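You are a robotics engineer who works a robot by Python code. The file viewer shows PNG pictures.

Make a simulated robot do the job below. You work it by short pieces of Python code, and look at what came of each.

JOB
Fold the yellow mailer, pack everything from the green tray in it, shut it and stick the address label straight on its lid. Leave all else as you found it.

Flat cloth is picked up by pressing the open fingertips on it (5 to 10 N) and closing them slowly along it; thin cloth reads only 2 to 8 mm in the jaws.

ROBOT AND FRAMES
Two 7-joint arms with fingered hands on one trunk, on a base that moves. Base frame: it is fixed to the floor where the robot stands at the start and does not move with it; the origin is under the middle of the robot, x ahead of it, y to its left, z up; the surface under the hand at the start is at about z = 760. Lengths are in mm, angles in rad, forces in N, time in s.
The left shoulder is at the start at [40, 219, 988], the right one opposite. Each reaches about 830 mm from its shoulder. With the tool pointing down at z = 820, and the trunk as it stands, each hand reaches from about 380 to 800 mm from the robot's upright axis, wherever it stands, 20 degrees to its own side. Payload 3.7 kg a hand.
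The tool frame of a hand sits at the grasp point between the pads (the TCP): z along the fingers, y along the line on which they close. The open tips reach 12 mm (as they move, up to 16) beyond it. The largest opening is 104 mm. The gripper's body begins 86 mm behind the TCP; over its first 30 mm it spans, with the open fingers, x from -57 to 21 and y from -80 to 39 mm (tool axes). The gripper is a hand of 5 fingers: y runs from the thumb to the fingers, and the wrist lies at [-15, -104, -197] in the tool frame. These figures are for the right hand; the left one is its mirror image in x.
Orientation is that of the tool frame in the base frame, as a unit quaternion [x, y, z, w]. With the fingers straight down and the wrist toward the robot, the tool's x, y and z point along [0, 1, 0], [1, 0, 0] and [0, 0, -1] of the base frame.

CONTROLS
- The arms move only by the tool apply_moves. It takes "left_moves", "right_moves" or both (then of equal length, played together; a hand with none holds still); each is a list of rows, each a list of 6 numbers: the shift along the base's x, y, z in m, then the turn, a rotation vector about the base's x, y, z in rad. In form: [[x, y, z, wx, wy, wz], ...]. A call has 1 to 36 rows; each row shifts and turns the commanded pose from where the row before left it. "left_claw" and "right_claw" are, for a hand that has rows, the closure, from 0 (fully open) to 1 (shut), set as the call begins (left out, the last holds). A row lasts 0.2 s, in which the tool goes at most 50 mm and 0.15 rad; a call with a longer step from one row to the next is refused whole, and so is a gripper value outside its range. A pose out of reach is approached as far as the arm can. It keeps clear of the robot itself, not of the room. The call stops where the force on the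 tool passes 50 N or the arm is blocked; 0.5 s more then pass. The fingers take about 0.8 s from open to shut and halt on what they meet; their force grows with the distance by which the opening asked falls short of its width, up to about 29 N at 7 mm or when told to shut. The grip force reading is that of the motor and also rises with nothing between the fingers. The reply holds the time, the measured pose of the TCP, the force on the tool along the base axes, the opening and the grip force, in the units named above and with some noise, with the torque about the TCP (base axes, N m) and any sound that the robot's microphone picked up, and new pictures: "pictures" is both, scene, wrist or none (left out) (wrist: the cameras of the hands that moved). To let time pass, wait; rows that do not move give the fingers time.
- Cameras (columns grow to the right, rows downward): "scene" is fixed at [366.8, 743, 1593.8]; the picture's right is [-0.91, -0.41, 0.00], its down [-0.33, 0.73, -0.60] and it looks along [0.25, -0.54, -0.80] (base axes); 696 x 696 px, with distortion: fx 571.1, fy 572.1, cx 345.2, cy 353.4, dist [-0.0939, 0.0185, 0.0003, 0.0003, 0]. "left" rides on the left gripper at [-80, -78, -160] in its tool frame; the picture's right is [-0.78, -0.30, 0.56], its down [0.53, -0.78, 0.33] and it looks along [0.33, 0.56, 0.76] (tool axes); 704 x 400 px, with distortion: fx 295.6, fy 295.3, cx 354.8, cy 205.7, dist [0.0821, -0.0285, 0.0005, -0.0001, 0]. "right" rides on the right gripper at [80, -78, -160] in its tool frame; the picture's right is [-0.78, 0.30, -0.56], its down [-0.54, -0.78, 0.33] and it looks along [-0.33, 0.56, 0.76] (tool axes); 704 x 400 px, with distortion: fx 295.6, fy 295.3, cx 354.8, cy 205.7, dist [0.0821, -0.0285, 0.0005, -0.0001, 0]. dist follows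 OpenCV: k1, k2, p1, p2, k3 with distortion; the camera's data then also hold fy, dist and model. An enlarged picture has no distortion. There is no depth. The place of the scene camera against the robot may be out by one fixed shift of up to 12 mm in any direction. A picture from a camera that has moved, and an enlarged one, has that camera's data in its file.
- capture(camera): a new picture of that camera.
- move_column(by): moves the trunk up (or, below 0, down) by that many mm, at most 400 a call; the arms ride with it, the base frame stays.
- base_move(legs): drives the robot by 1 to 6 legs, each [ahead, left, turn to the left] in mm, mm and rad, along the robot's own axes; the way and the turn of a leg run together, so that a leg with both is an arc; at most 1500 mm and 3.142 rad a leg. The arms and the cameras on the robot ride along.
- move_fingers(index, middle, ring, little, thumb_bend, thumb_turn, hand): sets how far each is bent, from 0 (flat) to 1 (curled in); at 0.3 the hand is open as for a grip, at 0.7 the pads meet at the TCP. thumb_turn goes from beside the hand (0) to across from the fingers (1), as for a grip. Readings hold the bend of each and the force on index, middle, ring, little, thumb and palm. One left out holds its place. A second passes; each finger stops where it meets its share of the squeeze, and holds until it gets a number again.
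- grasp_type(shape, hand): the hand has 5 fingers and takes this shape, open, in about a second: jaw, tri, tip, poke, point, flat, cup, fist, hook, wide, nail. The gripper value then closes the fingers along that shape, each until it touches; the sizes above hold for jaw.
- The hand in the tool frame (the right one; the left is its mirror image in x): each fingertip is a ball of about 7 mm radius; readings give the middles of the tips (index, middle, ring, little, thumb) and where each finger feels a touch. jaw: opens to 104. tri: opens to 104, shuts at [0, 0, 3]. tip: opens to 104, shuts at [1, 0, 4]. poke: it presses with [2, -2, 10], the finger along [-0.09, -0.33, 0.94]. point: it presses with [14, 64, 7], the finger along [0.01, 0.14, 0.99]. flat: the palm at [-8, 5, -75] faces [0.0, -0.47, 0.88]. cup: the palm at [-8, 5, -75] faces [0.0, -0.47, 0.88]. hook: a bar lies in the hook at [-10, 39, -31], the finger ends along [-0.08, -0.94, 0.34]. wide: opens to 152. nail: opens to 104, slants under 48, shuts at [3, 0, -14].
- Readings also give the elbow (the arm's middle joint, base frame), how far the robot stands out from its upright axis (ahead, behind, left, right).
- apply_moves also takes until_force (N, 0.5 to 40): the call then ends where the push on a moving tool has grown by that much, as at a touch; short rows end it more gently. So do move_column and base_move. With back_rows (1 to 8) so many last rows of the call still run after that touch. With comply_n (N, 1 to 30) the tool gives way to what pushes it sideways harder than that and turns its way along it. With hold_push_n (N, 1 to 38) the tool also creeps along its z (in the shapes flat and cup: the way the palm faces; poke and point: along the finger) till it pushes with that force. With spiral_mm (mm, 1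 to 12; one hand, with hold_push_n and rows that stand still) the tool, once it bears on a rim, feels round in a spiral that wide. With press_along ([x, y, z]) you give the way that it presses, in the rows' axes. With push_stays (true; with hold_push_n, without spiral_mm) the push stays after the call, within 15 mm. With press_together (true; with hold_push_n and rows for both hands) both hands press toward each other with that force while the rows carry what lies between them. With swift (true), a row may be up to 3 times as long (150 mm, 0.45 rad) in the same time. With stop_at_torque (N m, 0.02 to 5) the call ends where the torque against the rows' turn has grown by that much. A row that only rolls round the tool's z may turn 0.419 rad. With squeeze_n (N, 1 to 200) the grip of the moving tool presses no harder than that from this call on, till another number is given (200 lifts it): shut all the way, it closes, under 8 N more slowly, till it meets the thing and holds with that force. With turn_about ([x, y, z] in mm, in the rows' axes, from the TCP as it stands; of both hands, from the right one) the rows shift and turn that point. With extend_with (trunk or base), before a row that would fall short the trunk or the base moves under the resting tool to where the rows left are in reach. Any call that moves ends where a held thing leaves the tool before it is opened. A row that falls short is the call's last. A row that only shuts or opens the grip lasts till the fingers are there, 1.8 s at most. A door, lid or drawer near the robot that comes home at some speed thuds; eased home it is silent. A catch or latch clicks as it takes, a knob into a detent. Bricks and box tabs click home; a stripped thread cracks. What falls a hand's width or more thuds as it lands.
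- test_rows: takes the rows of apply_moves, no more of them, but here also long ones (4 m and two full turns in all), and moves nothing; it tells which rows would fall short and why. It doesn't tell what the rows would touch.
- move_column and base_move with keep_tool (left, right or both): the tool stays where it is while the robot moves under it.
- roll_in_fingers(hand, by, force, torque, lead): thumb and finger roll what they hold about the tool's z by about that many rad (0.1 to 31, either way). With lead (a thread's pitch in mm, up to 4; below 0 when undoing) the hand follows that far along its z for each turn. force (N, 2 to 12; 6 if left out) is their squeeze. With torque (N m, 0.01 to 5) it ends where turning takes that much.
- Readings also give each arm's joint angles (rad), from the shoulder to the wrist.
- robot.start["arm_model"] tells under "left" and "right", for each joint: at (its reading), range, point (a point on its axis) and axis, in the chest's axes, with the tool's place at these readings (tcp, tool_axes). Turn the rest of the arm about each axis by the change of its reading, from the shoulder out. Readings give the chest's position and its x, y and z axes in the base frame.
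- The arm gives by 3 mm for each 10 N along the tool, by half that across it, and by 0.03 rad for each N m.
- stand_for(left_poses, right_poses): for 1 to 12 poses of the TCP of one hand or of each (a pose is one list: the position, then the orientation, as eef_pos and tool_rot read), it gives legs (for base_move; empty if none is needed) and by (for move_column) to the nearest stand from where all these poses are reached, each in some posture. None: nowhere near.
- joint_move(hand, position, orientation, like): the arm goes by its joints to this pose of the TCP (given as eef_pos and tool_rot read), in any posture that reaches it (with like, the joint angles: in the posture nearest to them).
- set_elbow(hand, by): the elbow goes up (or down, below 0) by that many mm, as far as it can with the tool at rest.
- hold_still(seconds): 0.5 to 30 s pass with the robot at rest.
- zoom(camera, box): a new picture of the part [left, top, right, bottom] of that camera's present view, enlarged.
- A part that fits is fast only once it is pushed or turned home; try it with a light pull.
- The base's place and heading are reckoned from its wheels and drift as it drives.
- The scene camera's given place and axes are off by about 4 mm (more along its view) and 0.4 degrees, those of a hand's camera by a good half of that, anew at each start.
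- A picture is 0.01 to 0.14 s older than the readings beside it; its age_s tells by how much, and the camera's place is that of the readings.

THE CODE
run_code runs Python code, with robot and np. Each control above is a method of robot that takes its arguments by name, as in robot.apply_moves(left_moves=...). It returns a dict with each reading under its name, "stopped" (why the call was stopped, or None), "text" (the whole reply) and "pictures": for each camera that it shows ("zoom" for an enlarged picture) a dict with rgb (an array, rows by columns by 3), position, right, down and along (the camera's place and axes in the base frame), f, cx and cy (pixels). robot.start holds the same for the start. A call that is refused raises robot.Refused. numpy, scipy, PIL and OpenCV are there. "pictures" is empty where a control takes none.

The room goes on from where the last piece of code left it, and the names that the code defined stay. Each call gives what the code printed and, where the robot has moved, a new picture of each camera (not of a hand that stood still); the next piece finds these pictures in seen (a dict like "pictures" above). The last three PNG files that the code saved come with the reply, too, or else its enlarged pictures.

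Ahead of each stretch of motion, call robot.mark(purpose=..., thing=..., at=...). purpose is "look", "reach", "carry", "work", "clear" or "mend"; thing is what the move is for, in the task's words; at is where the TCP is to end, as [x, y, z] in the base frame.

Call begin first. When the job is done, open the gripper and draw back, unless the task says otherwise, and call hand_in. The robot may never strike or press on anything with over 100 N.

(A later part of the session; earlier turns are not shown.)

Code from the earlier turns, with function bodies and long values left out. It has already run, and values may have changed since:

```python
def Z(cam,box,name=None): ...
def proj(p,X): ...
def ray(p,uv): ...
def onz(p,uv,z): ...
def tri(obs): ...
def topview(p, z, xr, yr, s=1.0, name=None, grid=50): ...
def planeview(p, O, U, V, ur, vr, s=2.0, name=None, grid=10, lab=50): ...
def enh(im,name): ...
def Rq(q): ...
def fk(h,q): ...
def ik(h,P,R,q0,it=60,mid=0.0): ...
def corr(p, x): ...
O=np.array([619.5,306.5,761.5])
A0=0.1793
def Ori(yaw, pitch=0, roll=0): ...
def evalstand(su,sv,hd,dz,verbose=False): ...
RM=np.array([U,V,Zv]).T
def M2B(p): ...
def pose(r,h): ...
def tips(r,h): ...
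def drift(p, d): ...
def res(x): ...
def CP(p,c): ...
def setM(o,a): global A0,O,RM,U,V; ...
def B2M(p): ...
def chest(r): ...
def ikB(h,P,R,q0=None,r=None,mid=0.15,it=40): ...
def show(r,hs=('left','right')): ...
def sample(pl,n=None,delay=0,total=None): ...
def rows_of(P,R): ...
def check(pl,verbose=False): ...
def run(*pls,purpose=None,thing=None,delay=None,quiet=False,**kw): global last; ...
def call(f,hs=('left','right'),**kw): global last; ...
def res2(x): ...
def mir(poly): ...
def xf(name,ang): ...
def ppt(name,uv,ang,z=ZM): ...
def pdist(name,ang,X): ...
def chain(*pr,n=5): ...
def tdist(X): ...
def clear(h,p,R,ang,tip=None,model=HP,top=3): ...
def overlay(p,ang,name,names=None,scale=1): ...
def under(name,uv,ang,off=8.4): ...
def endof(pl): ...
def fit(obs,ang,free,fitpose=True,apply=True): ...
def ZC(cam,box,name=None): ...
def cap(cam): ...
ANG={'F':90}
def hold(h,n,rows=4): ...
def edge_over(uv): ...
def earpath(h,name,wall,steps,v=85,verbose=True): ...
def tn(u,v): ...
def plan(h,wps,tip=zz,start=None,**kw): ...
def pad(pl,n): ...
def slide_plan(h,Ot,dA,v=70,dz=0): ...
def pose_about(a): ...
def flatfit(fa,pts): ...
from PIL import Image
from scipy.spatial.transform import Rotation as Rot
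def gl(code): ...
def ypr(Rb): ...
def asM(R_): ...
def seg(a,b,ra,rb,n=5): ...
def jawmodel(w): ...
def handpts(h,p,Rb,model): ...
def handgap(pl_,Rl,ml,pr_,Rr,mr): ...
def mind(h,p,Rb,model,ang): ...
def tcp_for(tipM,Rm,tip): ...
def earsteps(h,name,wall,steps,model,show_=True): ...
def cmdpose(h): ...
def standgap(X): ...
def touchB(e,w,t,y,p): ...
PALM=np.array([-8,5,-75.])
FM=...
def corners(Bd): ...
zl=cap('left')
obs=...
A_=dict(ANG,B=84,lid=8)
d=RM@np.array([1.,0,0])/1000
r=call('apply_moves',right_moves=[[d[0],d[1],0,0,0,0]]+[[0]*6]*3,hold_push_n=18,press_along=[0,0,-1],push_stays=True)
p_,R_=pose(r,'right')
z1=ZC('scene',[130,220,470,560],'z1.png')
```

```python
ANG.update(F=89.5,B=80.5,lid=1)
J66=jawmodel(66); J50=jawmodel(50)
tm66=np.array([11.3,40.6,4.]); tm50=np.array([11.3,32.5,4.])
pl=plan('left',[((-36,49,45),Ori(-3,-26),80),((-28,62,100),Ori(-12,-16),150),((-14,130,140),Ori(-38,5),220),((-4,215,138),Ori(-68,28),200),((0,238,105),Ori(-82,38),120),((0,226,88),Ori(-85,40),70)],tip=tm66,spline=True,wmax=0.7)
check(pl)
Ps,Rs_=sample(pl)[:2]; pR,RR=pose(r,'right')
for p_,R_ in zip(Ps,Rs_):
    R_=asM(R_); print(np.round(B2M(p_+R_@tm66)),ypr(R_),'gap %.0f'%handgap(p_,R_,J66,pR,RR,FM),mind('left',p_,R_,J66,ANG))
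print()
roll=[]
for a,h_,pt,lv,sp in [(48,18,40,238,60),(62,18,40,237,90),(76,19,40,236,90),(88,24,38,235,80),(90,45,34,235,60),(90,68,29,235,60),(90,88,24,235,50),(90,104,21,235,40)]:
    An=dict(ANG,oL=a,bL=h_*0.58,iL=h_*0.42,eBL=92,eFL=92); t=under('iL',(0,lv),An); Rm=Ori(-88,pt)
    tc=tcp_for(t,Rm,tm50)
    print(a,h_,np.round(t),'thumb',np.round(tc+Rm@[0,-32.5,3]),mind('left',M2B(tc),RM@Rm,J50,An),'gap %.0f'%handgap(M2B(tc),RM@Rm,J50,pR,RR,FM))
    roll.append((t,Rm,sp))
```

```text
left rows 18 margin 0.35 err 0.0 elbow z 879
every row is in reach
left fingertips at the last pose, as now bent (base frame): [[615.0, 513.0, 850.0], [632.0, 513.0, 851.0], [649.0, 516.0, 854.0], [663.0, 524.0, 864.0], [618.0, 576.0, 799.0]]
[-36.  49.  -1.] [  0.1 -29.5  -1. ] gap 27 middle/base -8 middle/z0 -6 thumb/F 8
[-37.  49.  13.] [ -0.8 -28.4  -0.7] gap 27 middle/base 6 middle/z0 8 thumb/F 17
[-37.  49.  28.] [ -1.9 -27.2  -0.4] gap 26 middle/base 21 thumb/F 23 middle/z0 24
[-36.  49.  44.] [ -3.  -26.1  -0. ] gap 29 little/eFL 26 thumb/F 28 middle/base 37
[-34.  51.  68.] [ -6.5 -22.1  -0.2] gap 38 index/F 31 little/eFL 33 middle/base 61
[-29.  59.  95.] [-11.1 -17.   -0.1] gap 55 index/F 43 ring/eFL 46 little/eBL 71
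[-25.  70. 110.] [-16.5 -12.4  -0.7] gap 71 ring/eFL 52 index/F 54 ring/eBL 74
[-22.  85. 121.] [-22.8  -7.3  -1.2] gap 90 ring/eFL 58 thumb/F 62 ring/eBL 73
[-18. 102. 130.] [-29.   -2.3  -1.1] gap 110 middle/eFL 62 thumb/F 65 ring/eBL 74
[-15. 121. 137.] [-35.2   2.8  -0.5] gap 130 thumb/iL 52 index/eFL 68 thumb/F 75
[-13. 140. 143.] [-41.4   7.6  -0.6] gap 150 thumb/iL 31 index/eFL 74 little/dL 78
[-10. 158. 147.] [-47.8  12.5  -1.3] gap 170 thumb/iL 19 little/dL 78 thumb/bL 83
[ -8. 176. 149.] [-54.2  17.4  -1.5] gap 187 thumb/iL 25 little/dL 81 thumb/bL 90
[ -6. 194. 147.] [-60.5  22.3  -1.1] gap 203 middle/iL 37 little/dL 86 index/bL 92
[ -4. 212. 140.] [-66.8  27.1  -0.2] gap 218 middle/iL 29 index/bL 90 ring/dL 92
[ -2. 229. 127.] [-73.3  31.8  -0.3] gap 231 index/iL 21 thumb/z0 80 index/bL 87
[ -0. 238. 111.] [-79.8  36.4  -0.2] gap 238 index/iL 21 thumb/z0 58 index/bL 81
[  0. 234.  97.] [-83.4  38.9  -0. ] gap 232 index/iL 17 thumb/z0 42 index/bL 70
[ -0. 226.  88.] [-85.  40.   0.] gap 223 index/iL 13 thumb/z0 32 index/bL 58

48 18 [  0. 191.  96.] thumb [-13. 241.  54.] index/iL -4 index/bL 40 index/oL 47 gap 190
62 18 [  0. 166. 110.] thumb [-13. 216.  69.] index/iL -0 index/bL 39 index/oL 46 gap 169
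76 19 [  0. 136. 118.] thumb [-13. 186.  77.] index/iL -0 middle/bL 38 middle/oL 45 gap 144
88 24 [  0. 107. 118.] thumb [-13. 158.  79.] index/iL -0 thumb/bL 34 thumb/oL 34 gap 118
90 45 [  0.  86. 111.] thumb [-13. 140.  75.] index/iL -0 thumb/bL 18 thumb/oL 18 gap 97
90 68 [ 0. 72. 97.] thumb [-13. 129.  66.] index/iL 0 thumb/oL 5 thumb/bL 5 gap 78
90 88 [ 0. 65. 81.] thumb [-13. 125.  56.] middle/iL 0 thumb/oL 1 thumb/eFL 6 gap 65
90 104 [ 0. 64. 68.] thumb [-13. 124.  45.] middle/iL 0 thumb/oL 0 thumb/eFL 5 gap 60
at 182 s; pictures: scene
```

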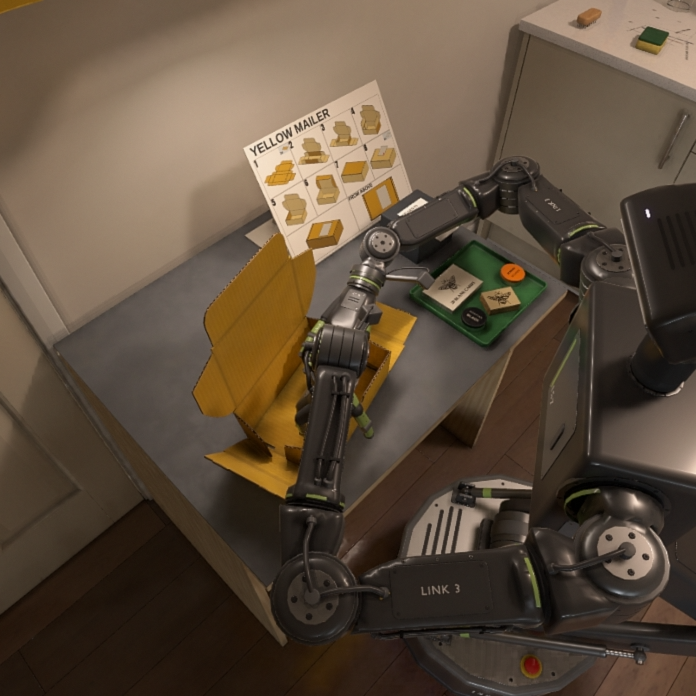

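```python
r=run(pl,purpose='reach',thing='yellow mailer left side wing',left_claw=0.33)
show(r,('right',))
z1=ZC('scene',[150,300,410,560],'z1.png'); overlay(z1,ANG,'o1.png')
```

```text
t 186.9 stopped None
left tcpM [-13.4 258.7  66. ] F(M) [-0.2 -0.4  0.1] w 68.3 ff [0.1, 0.0, 0.1, 0.1, 0.0, 0.1] q [0.991, 0.846, -0.74, 1.141, 2.412, -1.616, -1.417] idxM [-15.7 222.8  89.6]
>> left joints allow a turn about the tool's z of: [0.698, -4.712]
t 186.9 stopped None
right tcpM [  0.8 -88.1  -2.3] F(M) [ 5.  -0.8 18.1] w 0.1 ff [0.0, 0.0, 0.0, 0.0, 12.1, 7.7] q [1.292, 1.059, -1.539, 1.84, 2.445, -0.663, -1.215] idxM [-10.9 -14.6  63.5]
>> left joints allow a turn about the tool's z of: [0.698, -4.712]
at 187 s; pictures: scene, left, z1.png, o1.png
```

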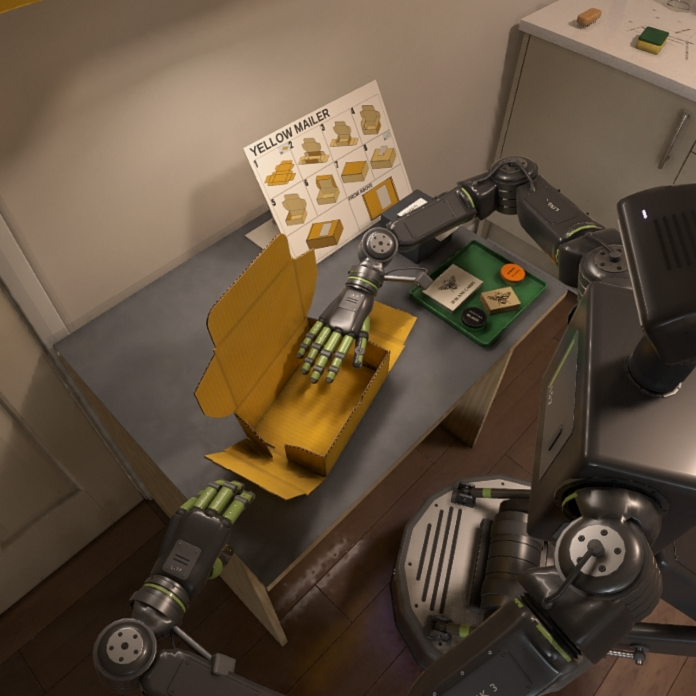

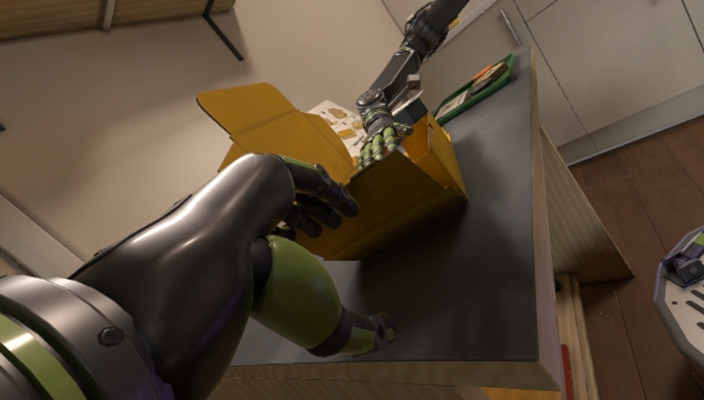

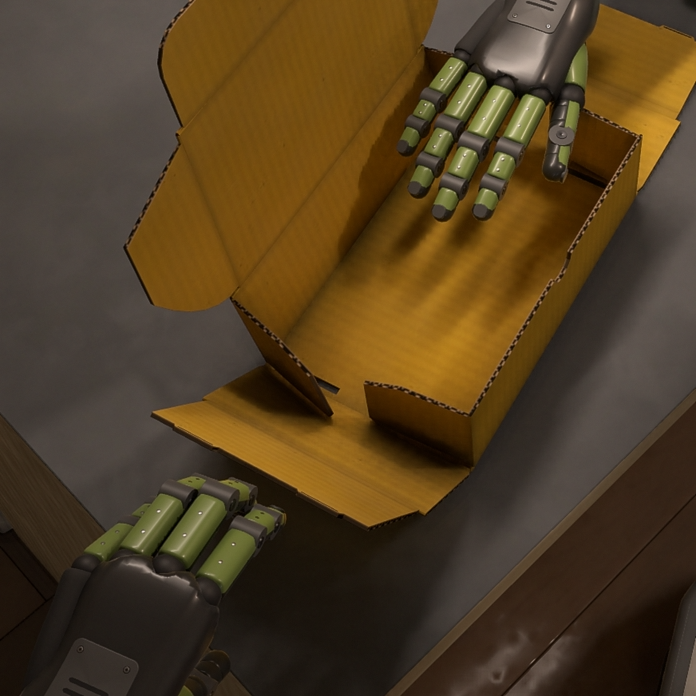

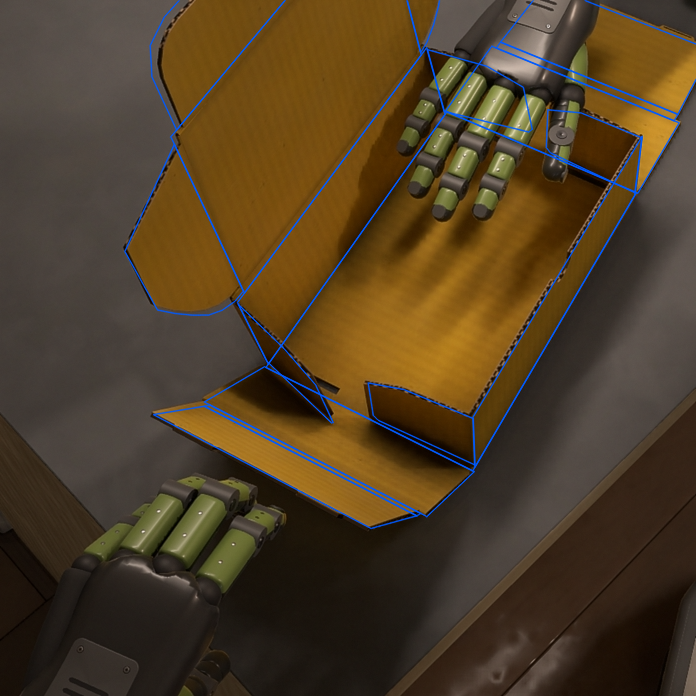

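```python
pl=plan('left',roll[:7],tip=tm50,spline=True); check(pl)
r=run(pl,purpose='work',thing='yellow mailer left side wing',left_claw=0.52)
show(r,('right',)); print([np.round(B2M(t),1) for t in tips(r,'left')], r['left_touch'])
z1=ZC('scene',[190,340,370,520],'z1.png'); zr=ZC('right',[230,40,480,200],'zr.png')
```

```text
left rows 15 margin 0.36 err 0.0 elbow z 840
every row is in reach
left fingertips at the last pose, as now bent (base frame): [[605.0, 345.0, 847.0], [622.0, 345.0, 847.0], [639.0, 346.0, 851.0], [653.0, 350.0, 863.0], [612.0, 422.0, 813.0]]
t 190.4 stopped None
left tcpM [-13.2  96.1  72.7] F(M) [0.9 2.  2.2] w 50.6 ff [0.0, 2.5, 0.1, 0.0, 0.1, 0.0] q [1.121, 0.712, -0.939, 1.574, 2.126, -1.278, -1.023] idxM [-18.2  64.   82.1]
>> left joints allow a turn about the tool's z of: [2.094, -3.665]
t 190.4 stopped None
right tcpM [  0.3 -88.3  -3.2] F(M) [ 5.6 -1.7 18.8] w 0.1 ff [0.1, 0.0, 0.1, 0.1, 12.3, 6.9] q [1.285, 1.058, -1.539, 1.834, 2.447, -0.663, -1.22] idxM [-11.3 -14.8  62.6]
>> left joints allow a turn about the tool's z of: [2.094, -3.665]
[array([-18.2,  64. ,  82.1]), array([-1.5, 67.2, 83.1]), array([15.4, 67.1, 86.2]), array([29.1, 70.4, 98.5]), array([-14.8, 125. ,  56.4])] [None, [9.0, 30.0, 10.8], None, None, None]
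at 191 s; pictures: scene, left, z1.png, zr.png
```

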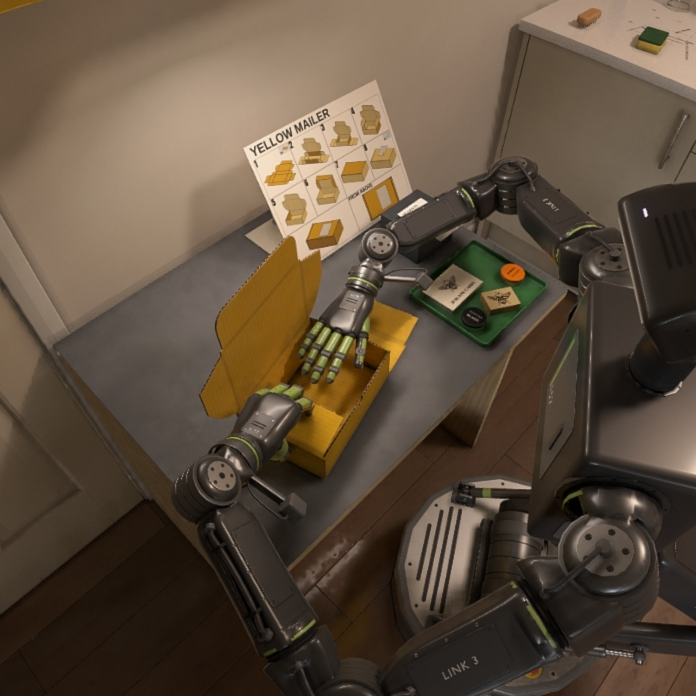

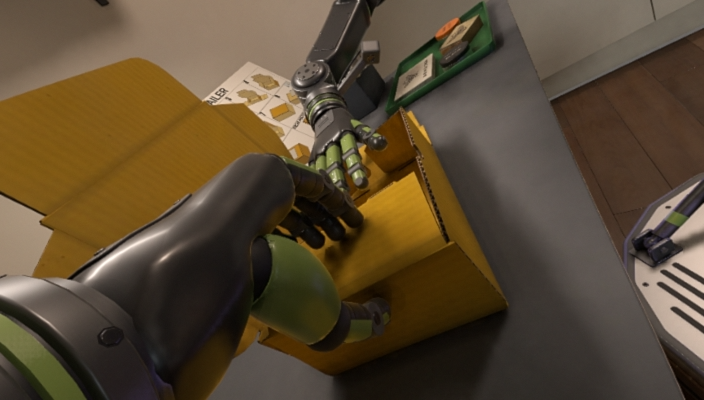

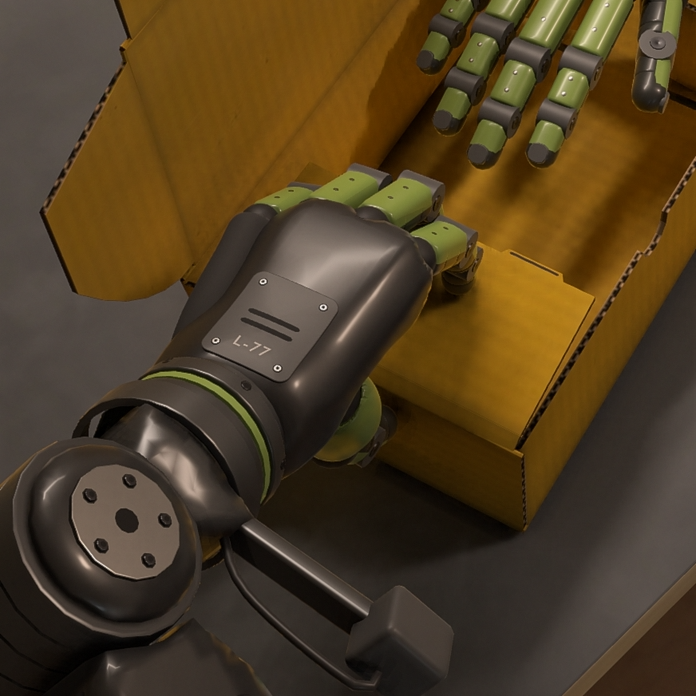

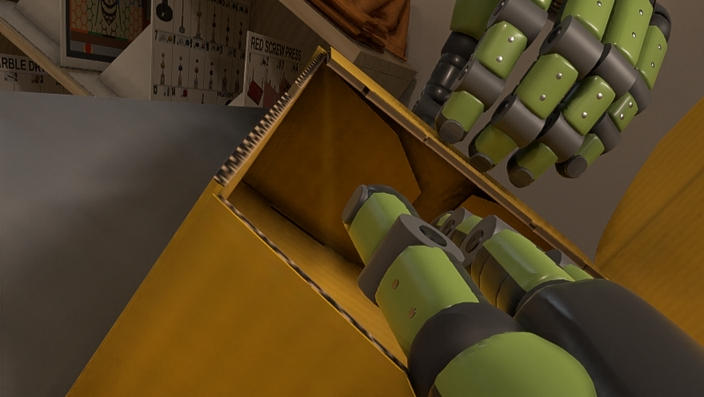

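```python
zr2=ZC('right',[320,70,440,150],'zr2.png')
A_=dict(ANG,B=87,oL=90,bL=50,iL=38,eBL=100,eFL=90,lid=0)
overlay(zr,A_,'o1.png',['F','B','eFL','eBL','oL','iL','bL']); overlay(z1,A_,'o2.png')
```

```text
at 191 s; pictures: zr2.png, o1.png, o2.png
```

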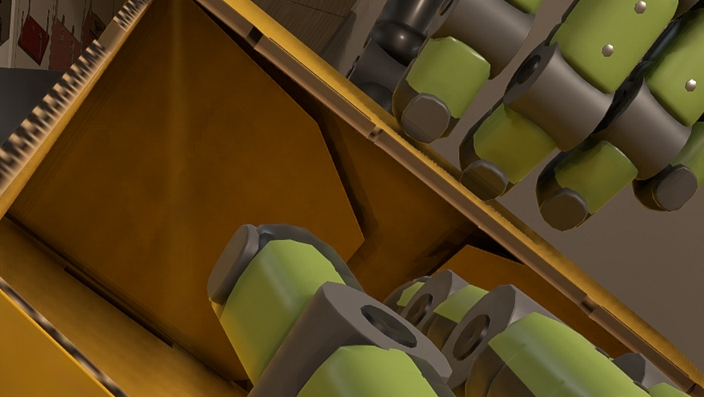

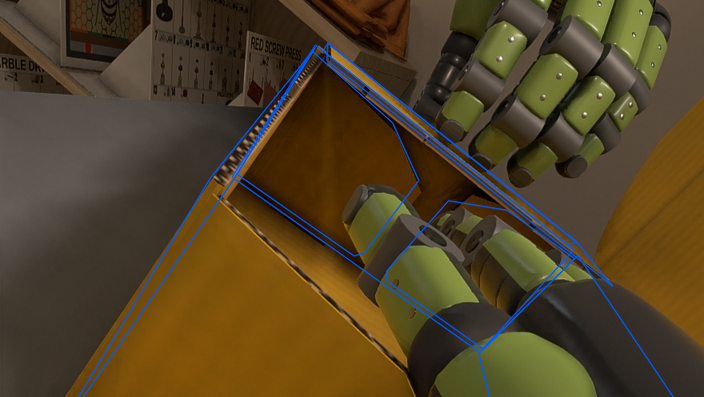

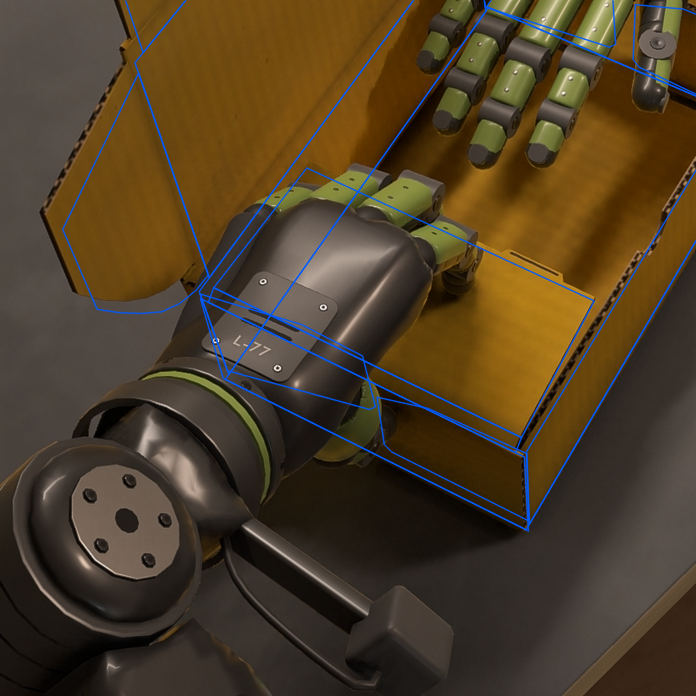

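```python
def jawpose(F,T,u=-12,yaw=-89):
    F=np.array(F,float);T=np.array(T,float); c=(F+T)/2; p=np.degrees(np.arctan2(F[1]-T[1],abs(T[0]-F[0])))
    Rm=Ori(yaw,p); return np.array([u,c[0],c[1]])-Rm@[0,0,3.5],Rm
pl=plan('left',[(*jawpose((64,70),(124.5,45)),45),(*jawpose((65,59),(125,36)),45)]); check(pl)
r=run(pl,purpose='work',thing='yellow mailer left inner wall')
print([np.round(B2M(t),1) for t in tips(r,'left')], r['left_touch'])
z1=ZC('scene',[190,340,370,520],'z1.png'); zr=ZC('right',[230,40,480,200],'zr.png')
```

```text
left rows 3 margin 0.67 err 0.0 elbow z 878
every row is in reach
left fingertips at the last pose, as now bent (base frame): [[605.0, 353.0, 821.0], [622.0, 353.0, 821.0], [639.0, 352.0, 826.0], [653.0, 354.0, 838.0], [613.0, 414.0, 799.0]]
t 191.8 stopped None
left tcpM [-13.4  94.7  52.9] F(M) [ 0.9 -0.4  4. ] w 50.2 ff [0.9, 2.3, 0.1, 0.1, 0.0, 0.1] q [1.126, 0.693, -0.972, 1.567, 2.072, -1.299, -1.037] idxM [-19.3  63.4  60.1]
>> left joints allow a turn about the tool's z of: [2.094, -3.665]
[array([-19.3,  63.4,  60.1]), array([-1.9, 61.2, 60.9]), array([14.4, 64. , 64.6]), array([28. , 66.2, 77.2]), array([-14. , 124.6,  38.5])] [[-7.1, 28.6, 9.5], [11.6, 32.8, 11.8], None, None, None]
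at 192 s; pictures: scene, left, z1.png, zr.png
```

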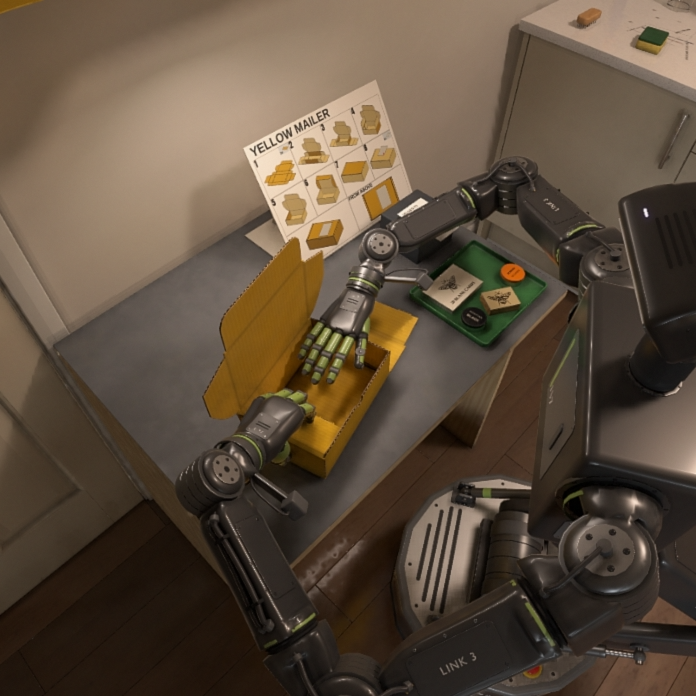

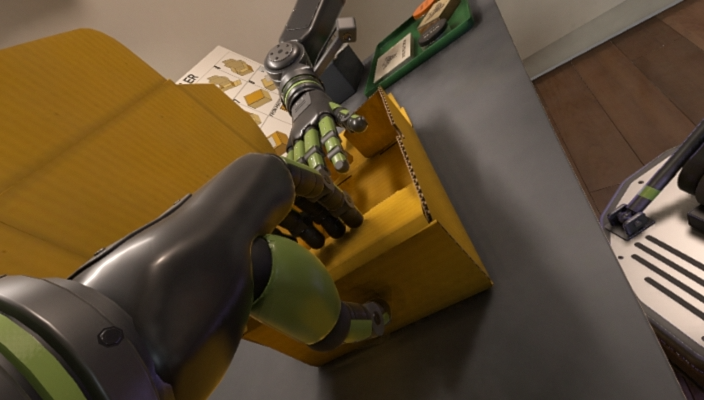

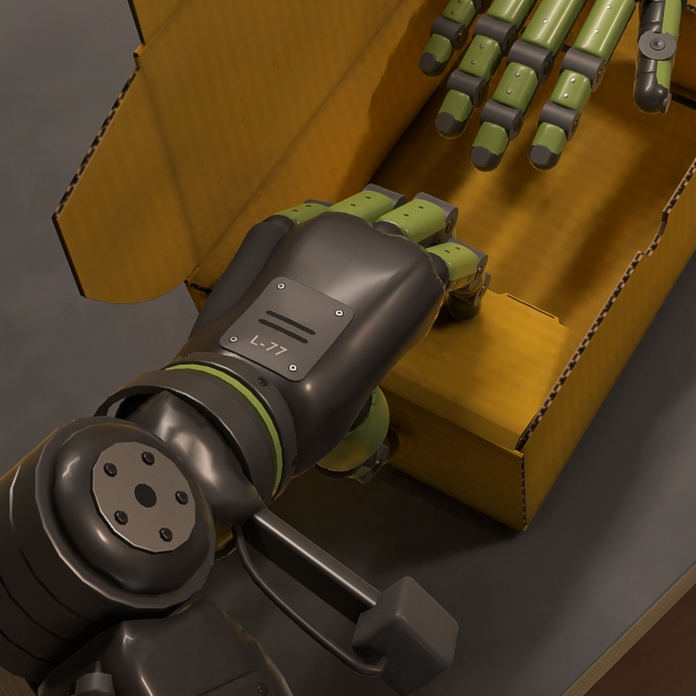

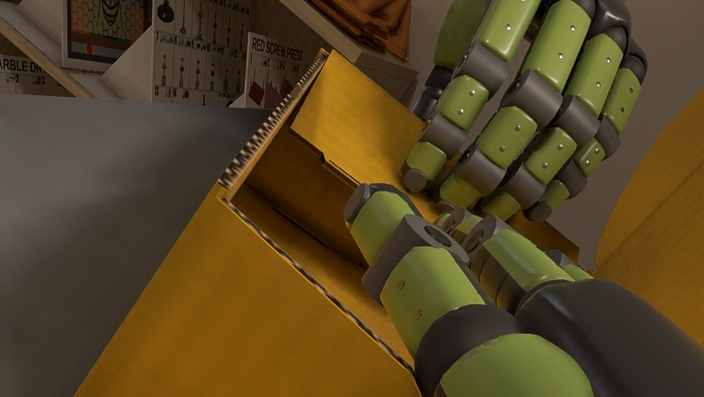

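```python
seq=[((69.5,47),(125,33)),((75.5,38),(124.5,30)),((80,33),(124.5,28)),((85,29),(124.3,26.5)),((90,26),(124.2,25)),((95,24),(124,24)),((100,23),(124,23))]
P_=[cmdpose('left')[0]];R_l=[cmdpose('left')[1]]
for F,T in seq:
    p_,Rm=jawpose(F,T); P_.append(M2B(p_)); R_l.append(RM@Rm)
def mkrows(P_,R_l): return [[float(x) for x in np.r_[(P_[i+1]-P_[i])/1000,Rot.from_matrix(R_l[i+1]@R_l[i].T).as_rotvec()]] for i in range(len(P_)-1)]
rows=mkrows(P_,R_l)+[[0]*6]*3
print(np.round(np.array(rows)*[1000,1000,1000,57.3,57.3,57.3],1))
print(robot.test_rows(left_moves=rows)['text'][:40])
robot.mark(purpose='work',thing='yellow mailer left inner wall',at=[float(x) for x in np.round(P_[-1])])
r=call('apply_moves',left_moves=rows,left_claw=1.0,squeeze_n=22)
print([l for l in r['text'].split('\n') if 'sound' in l or 'click' in l or 'hear' in l])
print([np.round(B2M(t),1) for t in tips(r,'left')], r['left_touch'],r['left_gripper_force'])
z1=ZC('scene',[190,340,370,520],'z1.png'); zr=ZC('right',[230,40,480,200],'zr.png')
```

```text
[[ 0.2  2.1 -7.6  6.9  0.4 -0.3]
 [ 0.1  2.5 -5.9  4.9 -0.2  0. ]
 [ 0.1  2.1 -3.5  2.9 -0.1  0. ]
 [ 0.1  2.2 -2.7  2.8 -0.1  0. ]
 [ 0.1  2.3 -2.2  2.  -0.1 -0. ]
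 [ 0.1  2.3 -1.5  1.7 -0.1  0. ]
 [ 0.1  2.5 -1.   0.   0.   0. ]
 [ 0.   0.   0.   0.   0.   0. ]
 [ 0.   0.   0.   0.   0.   0. ]
 [ 0.   0.   0.   0.   0.   0. ]]
every row is in reach
left fingertips at
t 194.3 stopped None
left tcpM [-13.5 108.   32.8] F(M) [-0.  -5.2 11.8] w 41.0 ff [5.1, 4.4, 3.8, 0.1, 1.9, 0.0] q [1.274, 0.639, -1.119, 1.6, 1.836, -1.412, -0.864] idxM [-18.8  72.2  29.3]
right tcpM [ -1.6 -89.8  -4.6] F(M) [ 6.2 -1.2 15.5] w 0.1 ff [0.0, 0.0, 0.1, 0.1, 11.8, 5.2] q [1.281, 1.058, -1.541, 1.836, 2.447, -0.66, -1.222] idxM [-12.8 -16.4  61.4]
>> left joints allow a turn about the tool's z of: [2.269, -4.014]
[]
[array([-18.8,  72.2,  29.3]), array([-2.1, 70.8, 30.3]), array([14.5, 74.4, 33. ]), array([28.8, 77.8, 45.8]), array([-13.5, 122.6,  30.8])] [[-6.0, 31.6, 6.9], [11.9, 32.4, 7.9], [28.7, 30.4, 3.0], None, [0.1, -9.3, 1.8]] 5.2
at 195 s; pictures: scene, left, z1.png, zr.png
```

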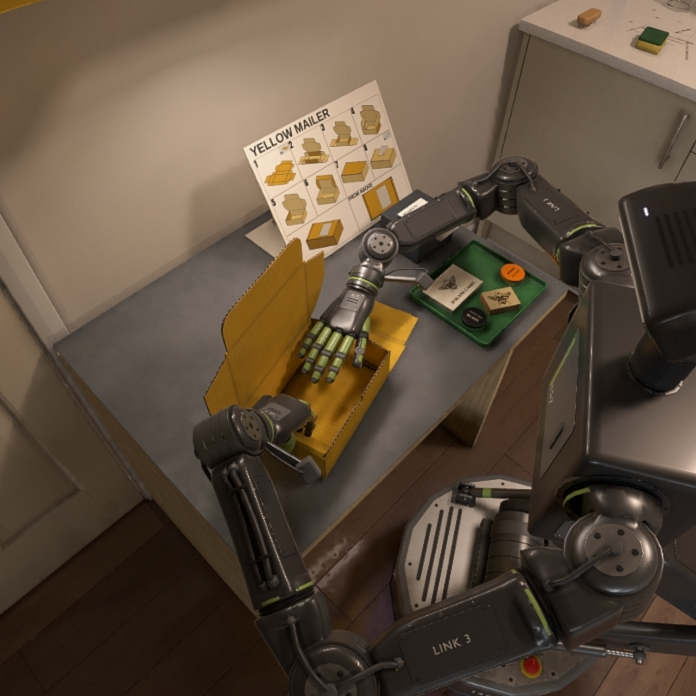

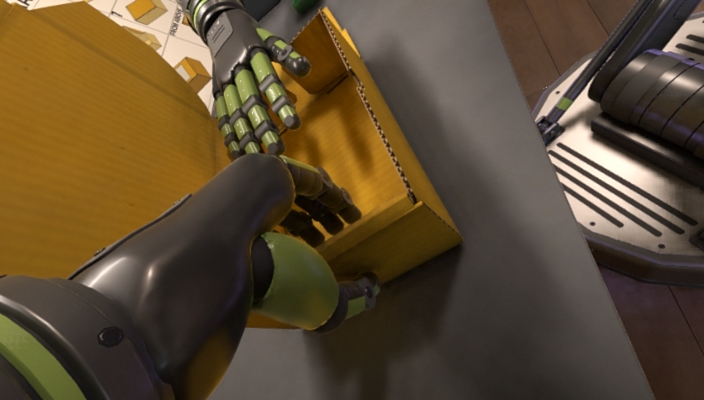

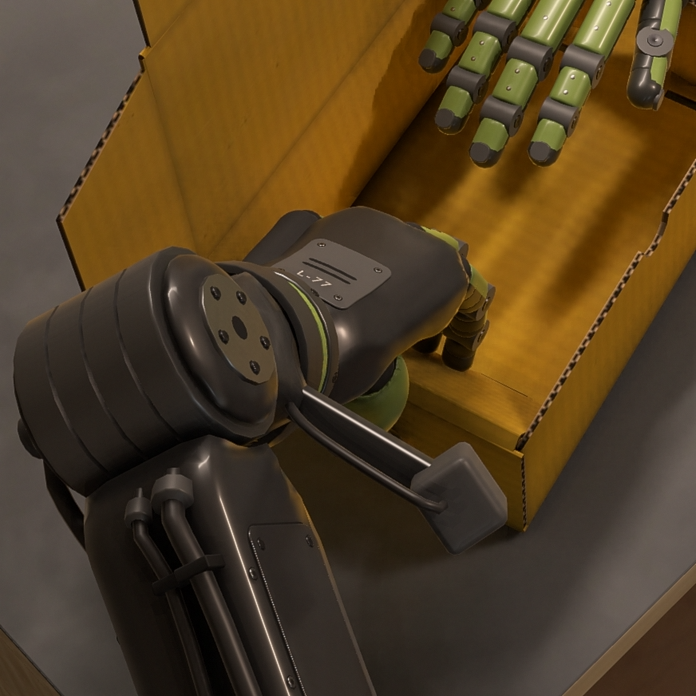

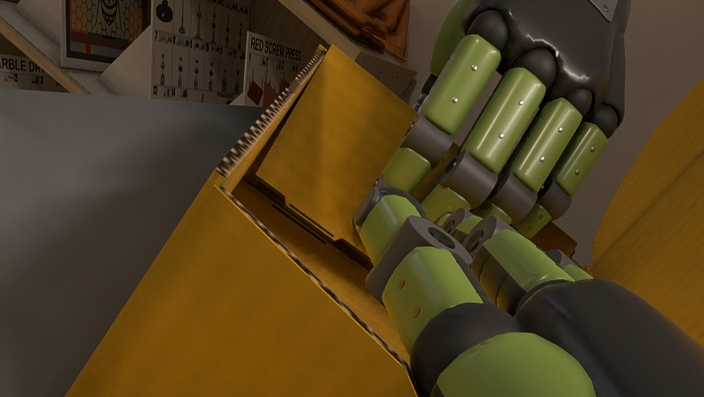

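```python
za=ZC('right',[300,50,390,155],'za.png')
zb=ZC('left',[350,150,480,260],'zb.png')
zc=ZC('scene',[290,410,350,480],'zc.png')
```

```text
at 195 s; pictures: za.png, zb.png, zc.png
```

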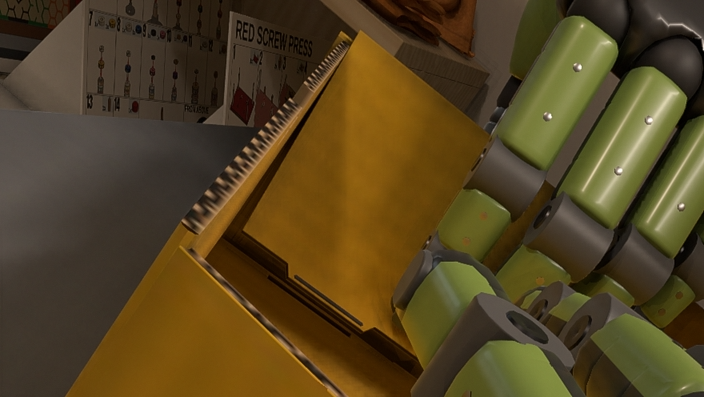

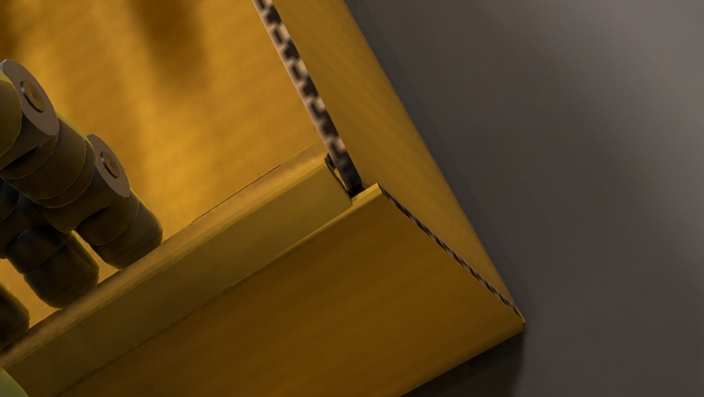

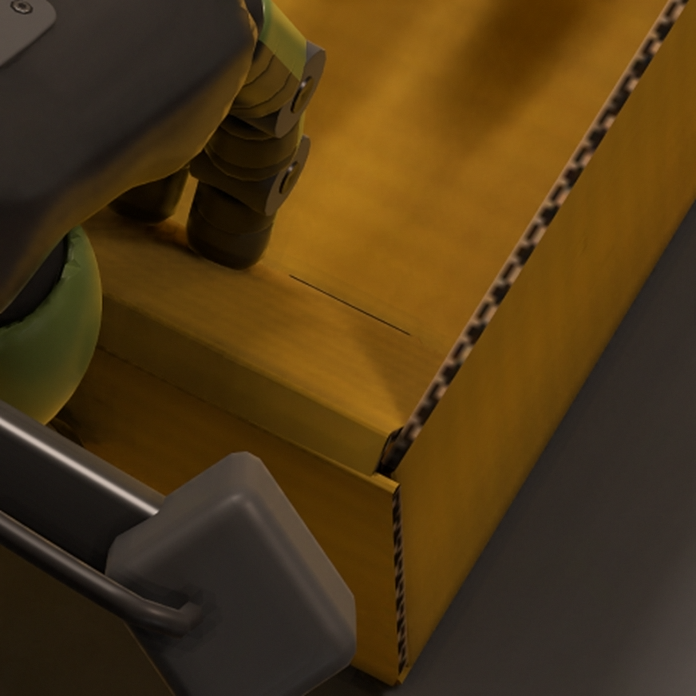

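```python
z2=ZC('scene',[170,220,430,480],'z2.png')
obs=[(z1,'dL',(260,163.4),-1.3,(58,220)),(z1,'lid',(286.6,105.1),-1.3,(140,54)),(z1,'oL',(-75.4,115.1),-2.6,(526,530)),(z1,'oL',(-75.4,183.5),-2.6,(522,453)),
(za,'iL',(-68.5,255.9),-2.6,(245,231)),(za,'iL',(-71.5,190),-2.6,(360,32)),(zb,'oL',(-75.4,183.5),-2.6,(378,184)),(zb,'oL',(-75.4,115.1),-2.6,(524,323)),(zb,'iL',(-71.5,190),-2.6,(326,157)),(zc,'iL',(-71.5,190),-2.6,(388,433))]
A_=dict(ANG,B=90,oL=90,bL=70,iL=76,eBL=100,eFL=90,lid=1)
fit(obs,A_,['B','oL','bL','iL'],fitpose=False,apply=False)
A_.update(B=90); overlay(z2,A_,'o2.png')
```

```text
shift(M) [0. 0. 0.] turn deg 0.0 {'B': 86.1, 'oL': 89.9, 'bL': 66.1, 'iL': 77.9} res mm [ 0.7  2.8 -2.8  2.6  0.2  1.3  0.   2.5 -1.  -0.7 -1.2 -1.4  2.7 -1.1  3.1 -2.3  1.7 -2.9  1.6 -0.2]
at 195 s; pictures: z2.png, o2.png
```

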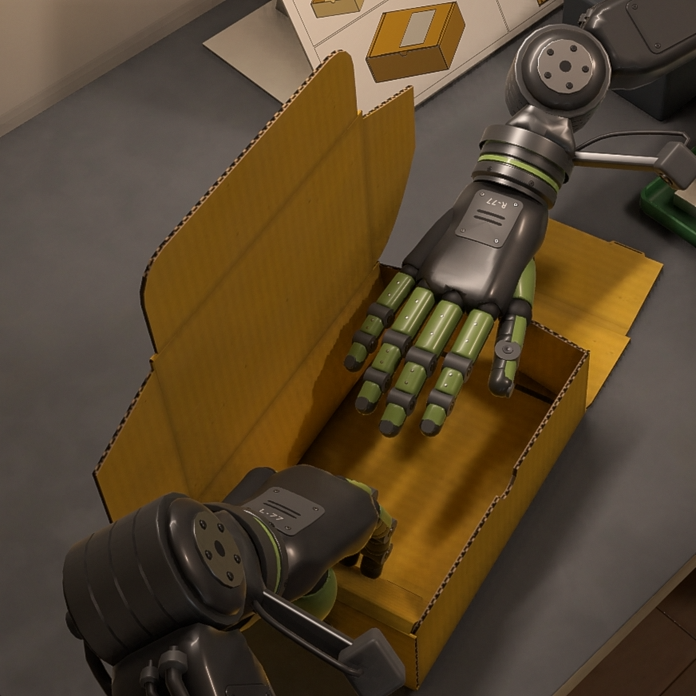

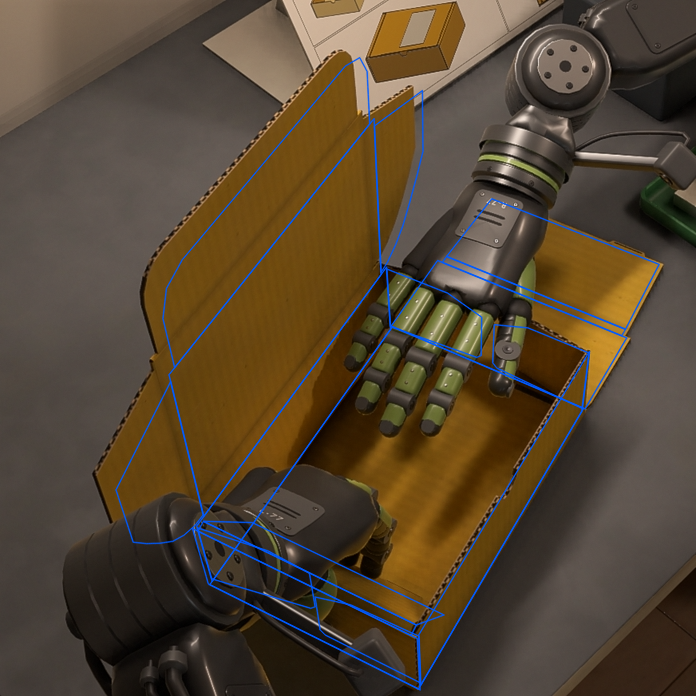

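```python
# local offset from the front ear's corners in the same picture
for nm,uv,px in [('eFL',(-137.2,157),(319,121)),('eFL',(-124.2,181.8),(362,238))]:
    for e in (88,92): print(nm,e,np.round(proj(zr2,M2B(np.ravel(ppt(nm,uv,dict(ANG,F=90,eFL=e),0))))),px)
for Bd in (81,83,85,87):
    print(Bd,[(e,np.round(np.ravel(proj(zr2,M2B(np.ravel(ppt('eBL',(124.2,181.8),dict(ANG,B=Bd,eBL=e),0)))))).tolist()) for e in (90,100,110,120,130)])
```

```text
eFL 88 [[308. 102.]] (319, 121)
eFL 92 [[308. 105.]] (319, 121)
eFL 88 [[359. 217.]] (362, 238)
eFL 92 [[360. 222.]] (362, 238)
81 [(90, [451.0, 232.0]), (100, [460.0, 250.0]), (110, [475.0, 275.0]), (120, [497.0, 307.0]), (130, [525.0, 345.0])]
83 [(90, [438.0, 234.0]), (100, [446.0, 252.0]), (110, [462.0, 277.0]), (120, [484.0, 308.0]), (130, [513.0, 346.0])]
85 [(90, [425.0, 237.0]), (100, [433.0, 254.0]), (110, [449.0, 279.0]), (120, [471.0, 310.0]), (130, [500.0, 347.0])]
87 [(90, [412.0, 240.0]), (100, [420.0, 257.0]), (110, [436.0, 282.0]), (120, [458.0, 312.0]), (130, [488.0, 348.0])]
at 195 s; pictures: none, as the robot has not moved
```

```python
ANG.update(B=84,lid=3,oL=90,bL=66,iL=78,eBL=90,eFL=90,F=90)
pR,RR=pose(r,'right'); cpt=np.array([-42,10,-72.]); cM=B2M(pR+RR@cpt); y_=ypr(RR); print(cM,y_,B2M(cmdpose('right')[0]),B2M(pR))
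pr=plan('right',[(cM+[0,0,0.5],Ori(y_[0],y_[1],y_[2]+4.5),15)],tip=cpt,wmax=0.15)
pl=plan('left',[(*jawpose((66,54),(127,35)),45)]); 
print(B2M(cmdpose('left')[0]),B2M(pose(r,'left')[0]))
check(pr);check(pl)
r=run(pl,pr,purpose='mend',thing='yellow mailer left inner wall',left_claw=0.53)
print([np.round(B2M(t),1) for t in tips(r,'left')], r['left_touch'])
za=ZC('right',[280,40,420,170],'za.png')
zb=ZC('left',[350,130,520,290],'zb.png')
z2=ZC('scene',[190,300,410,520],'z2.png')
```

```text
[  44.5 -112.9   61.7] [92.1 27.8  2.7] [ -4.7 -90.1 -12.3] [ -1.6 -89.8  -4.6]
[-12.7 112.4  26.1] [-13.5 108.   32.8]
right rows 3 margin 0.48 err 0.0 elbow z 910
every row is in reach
right fingertips at the last pose, as now bent (base frame): [[606.0, 272.0, 829.0], [629.0, 282.0, 827.0], [651.0, 273.0, 824.0], [672.0, 247.0, 821.0], [579.0, 227.0, 835.0]]
left rows 3 margin 0.6 err 0.0 elbow z 891
every row is in reach
left fingertips at the last pose, as now bent (base frame): [[606.0, 350.0, 818.0], [623.0, 349.0, 818.0], [640.0, 352.0, 821.0], [655.0, 358.0, 831.0], [613.0, 399.0, 805.0]]
t 195.6 stopped None
left tcpM [-10.5  98.4  47. ] F(M) [-1.2  1.5  0. ] w 49.8 ff [0.5, 0.4, 0.2, 0.0, 3.1, 0.0] q [1.171, 0.688, -1.014, 1.573, 2.032, -1.311, -0.983] idxM [-15.7  59.2  55.1]
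right tcpM [ -5.  -88.9  -0.4] F(M) [ 0.6 -0.8  3.9] w 0.1 ff [0.1, 0.0, 0.1, 0.0, 0.0, 3.6] q [1.281, 1.059, -1.531, 1.827, 2.482, -0.691, -1.182] idxM [-11.3 -16.1  67. ]
>> left joints allow a turn about the tool's z of: [2.269, -3.665]
>> right joints allow a turn about the tool's z of: [0.524, -2.618]
[array([-15.7,  59.2,  55.1]), array([ 2.3, 57.9, 54.7]), array([17.8, 63.3, 58.2]), array([33.4, 70.9, 68.3]), array([-11.1, 119.1,  37.8])] [[-6.1, 35.0, 7.8], [10.9, 35.3, 7.7], None, None, [0.9, -17.1, 5.0]]
at 196 s; pictures: scene, right, left, za.png, zb.png, z2.png
```

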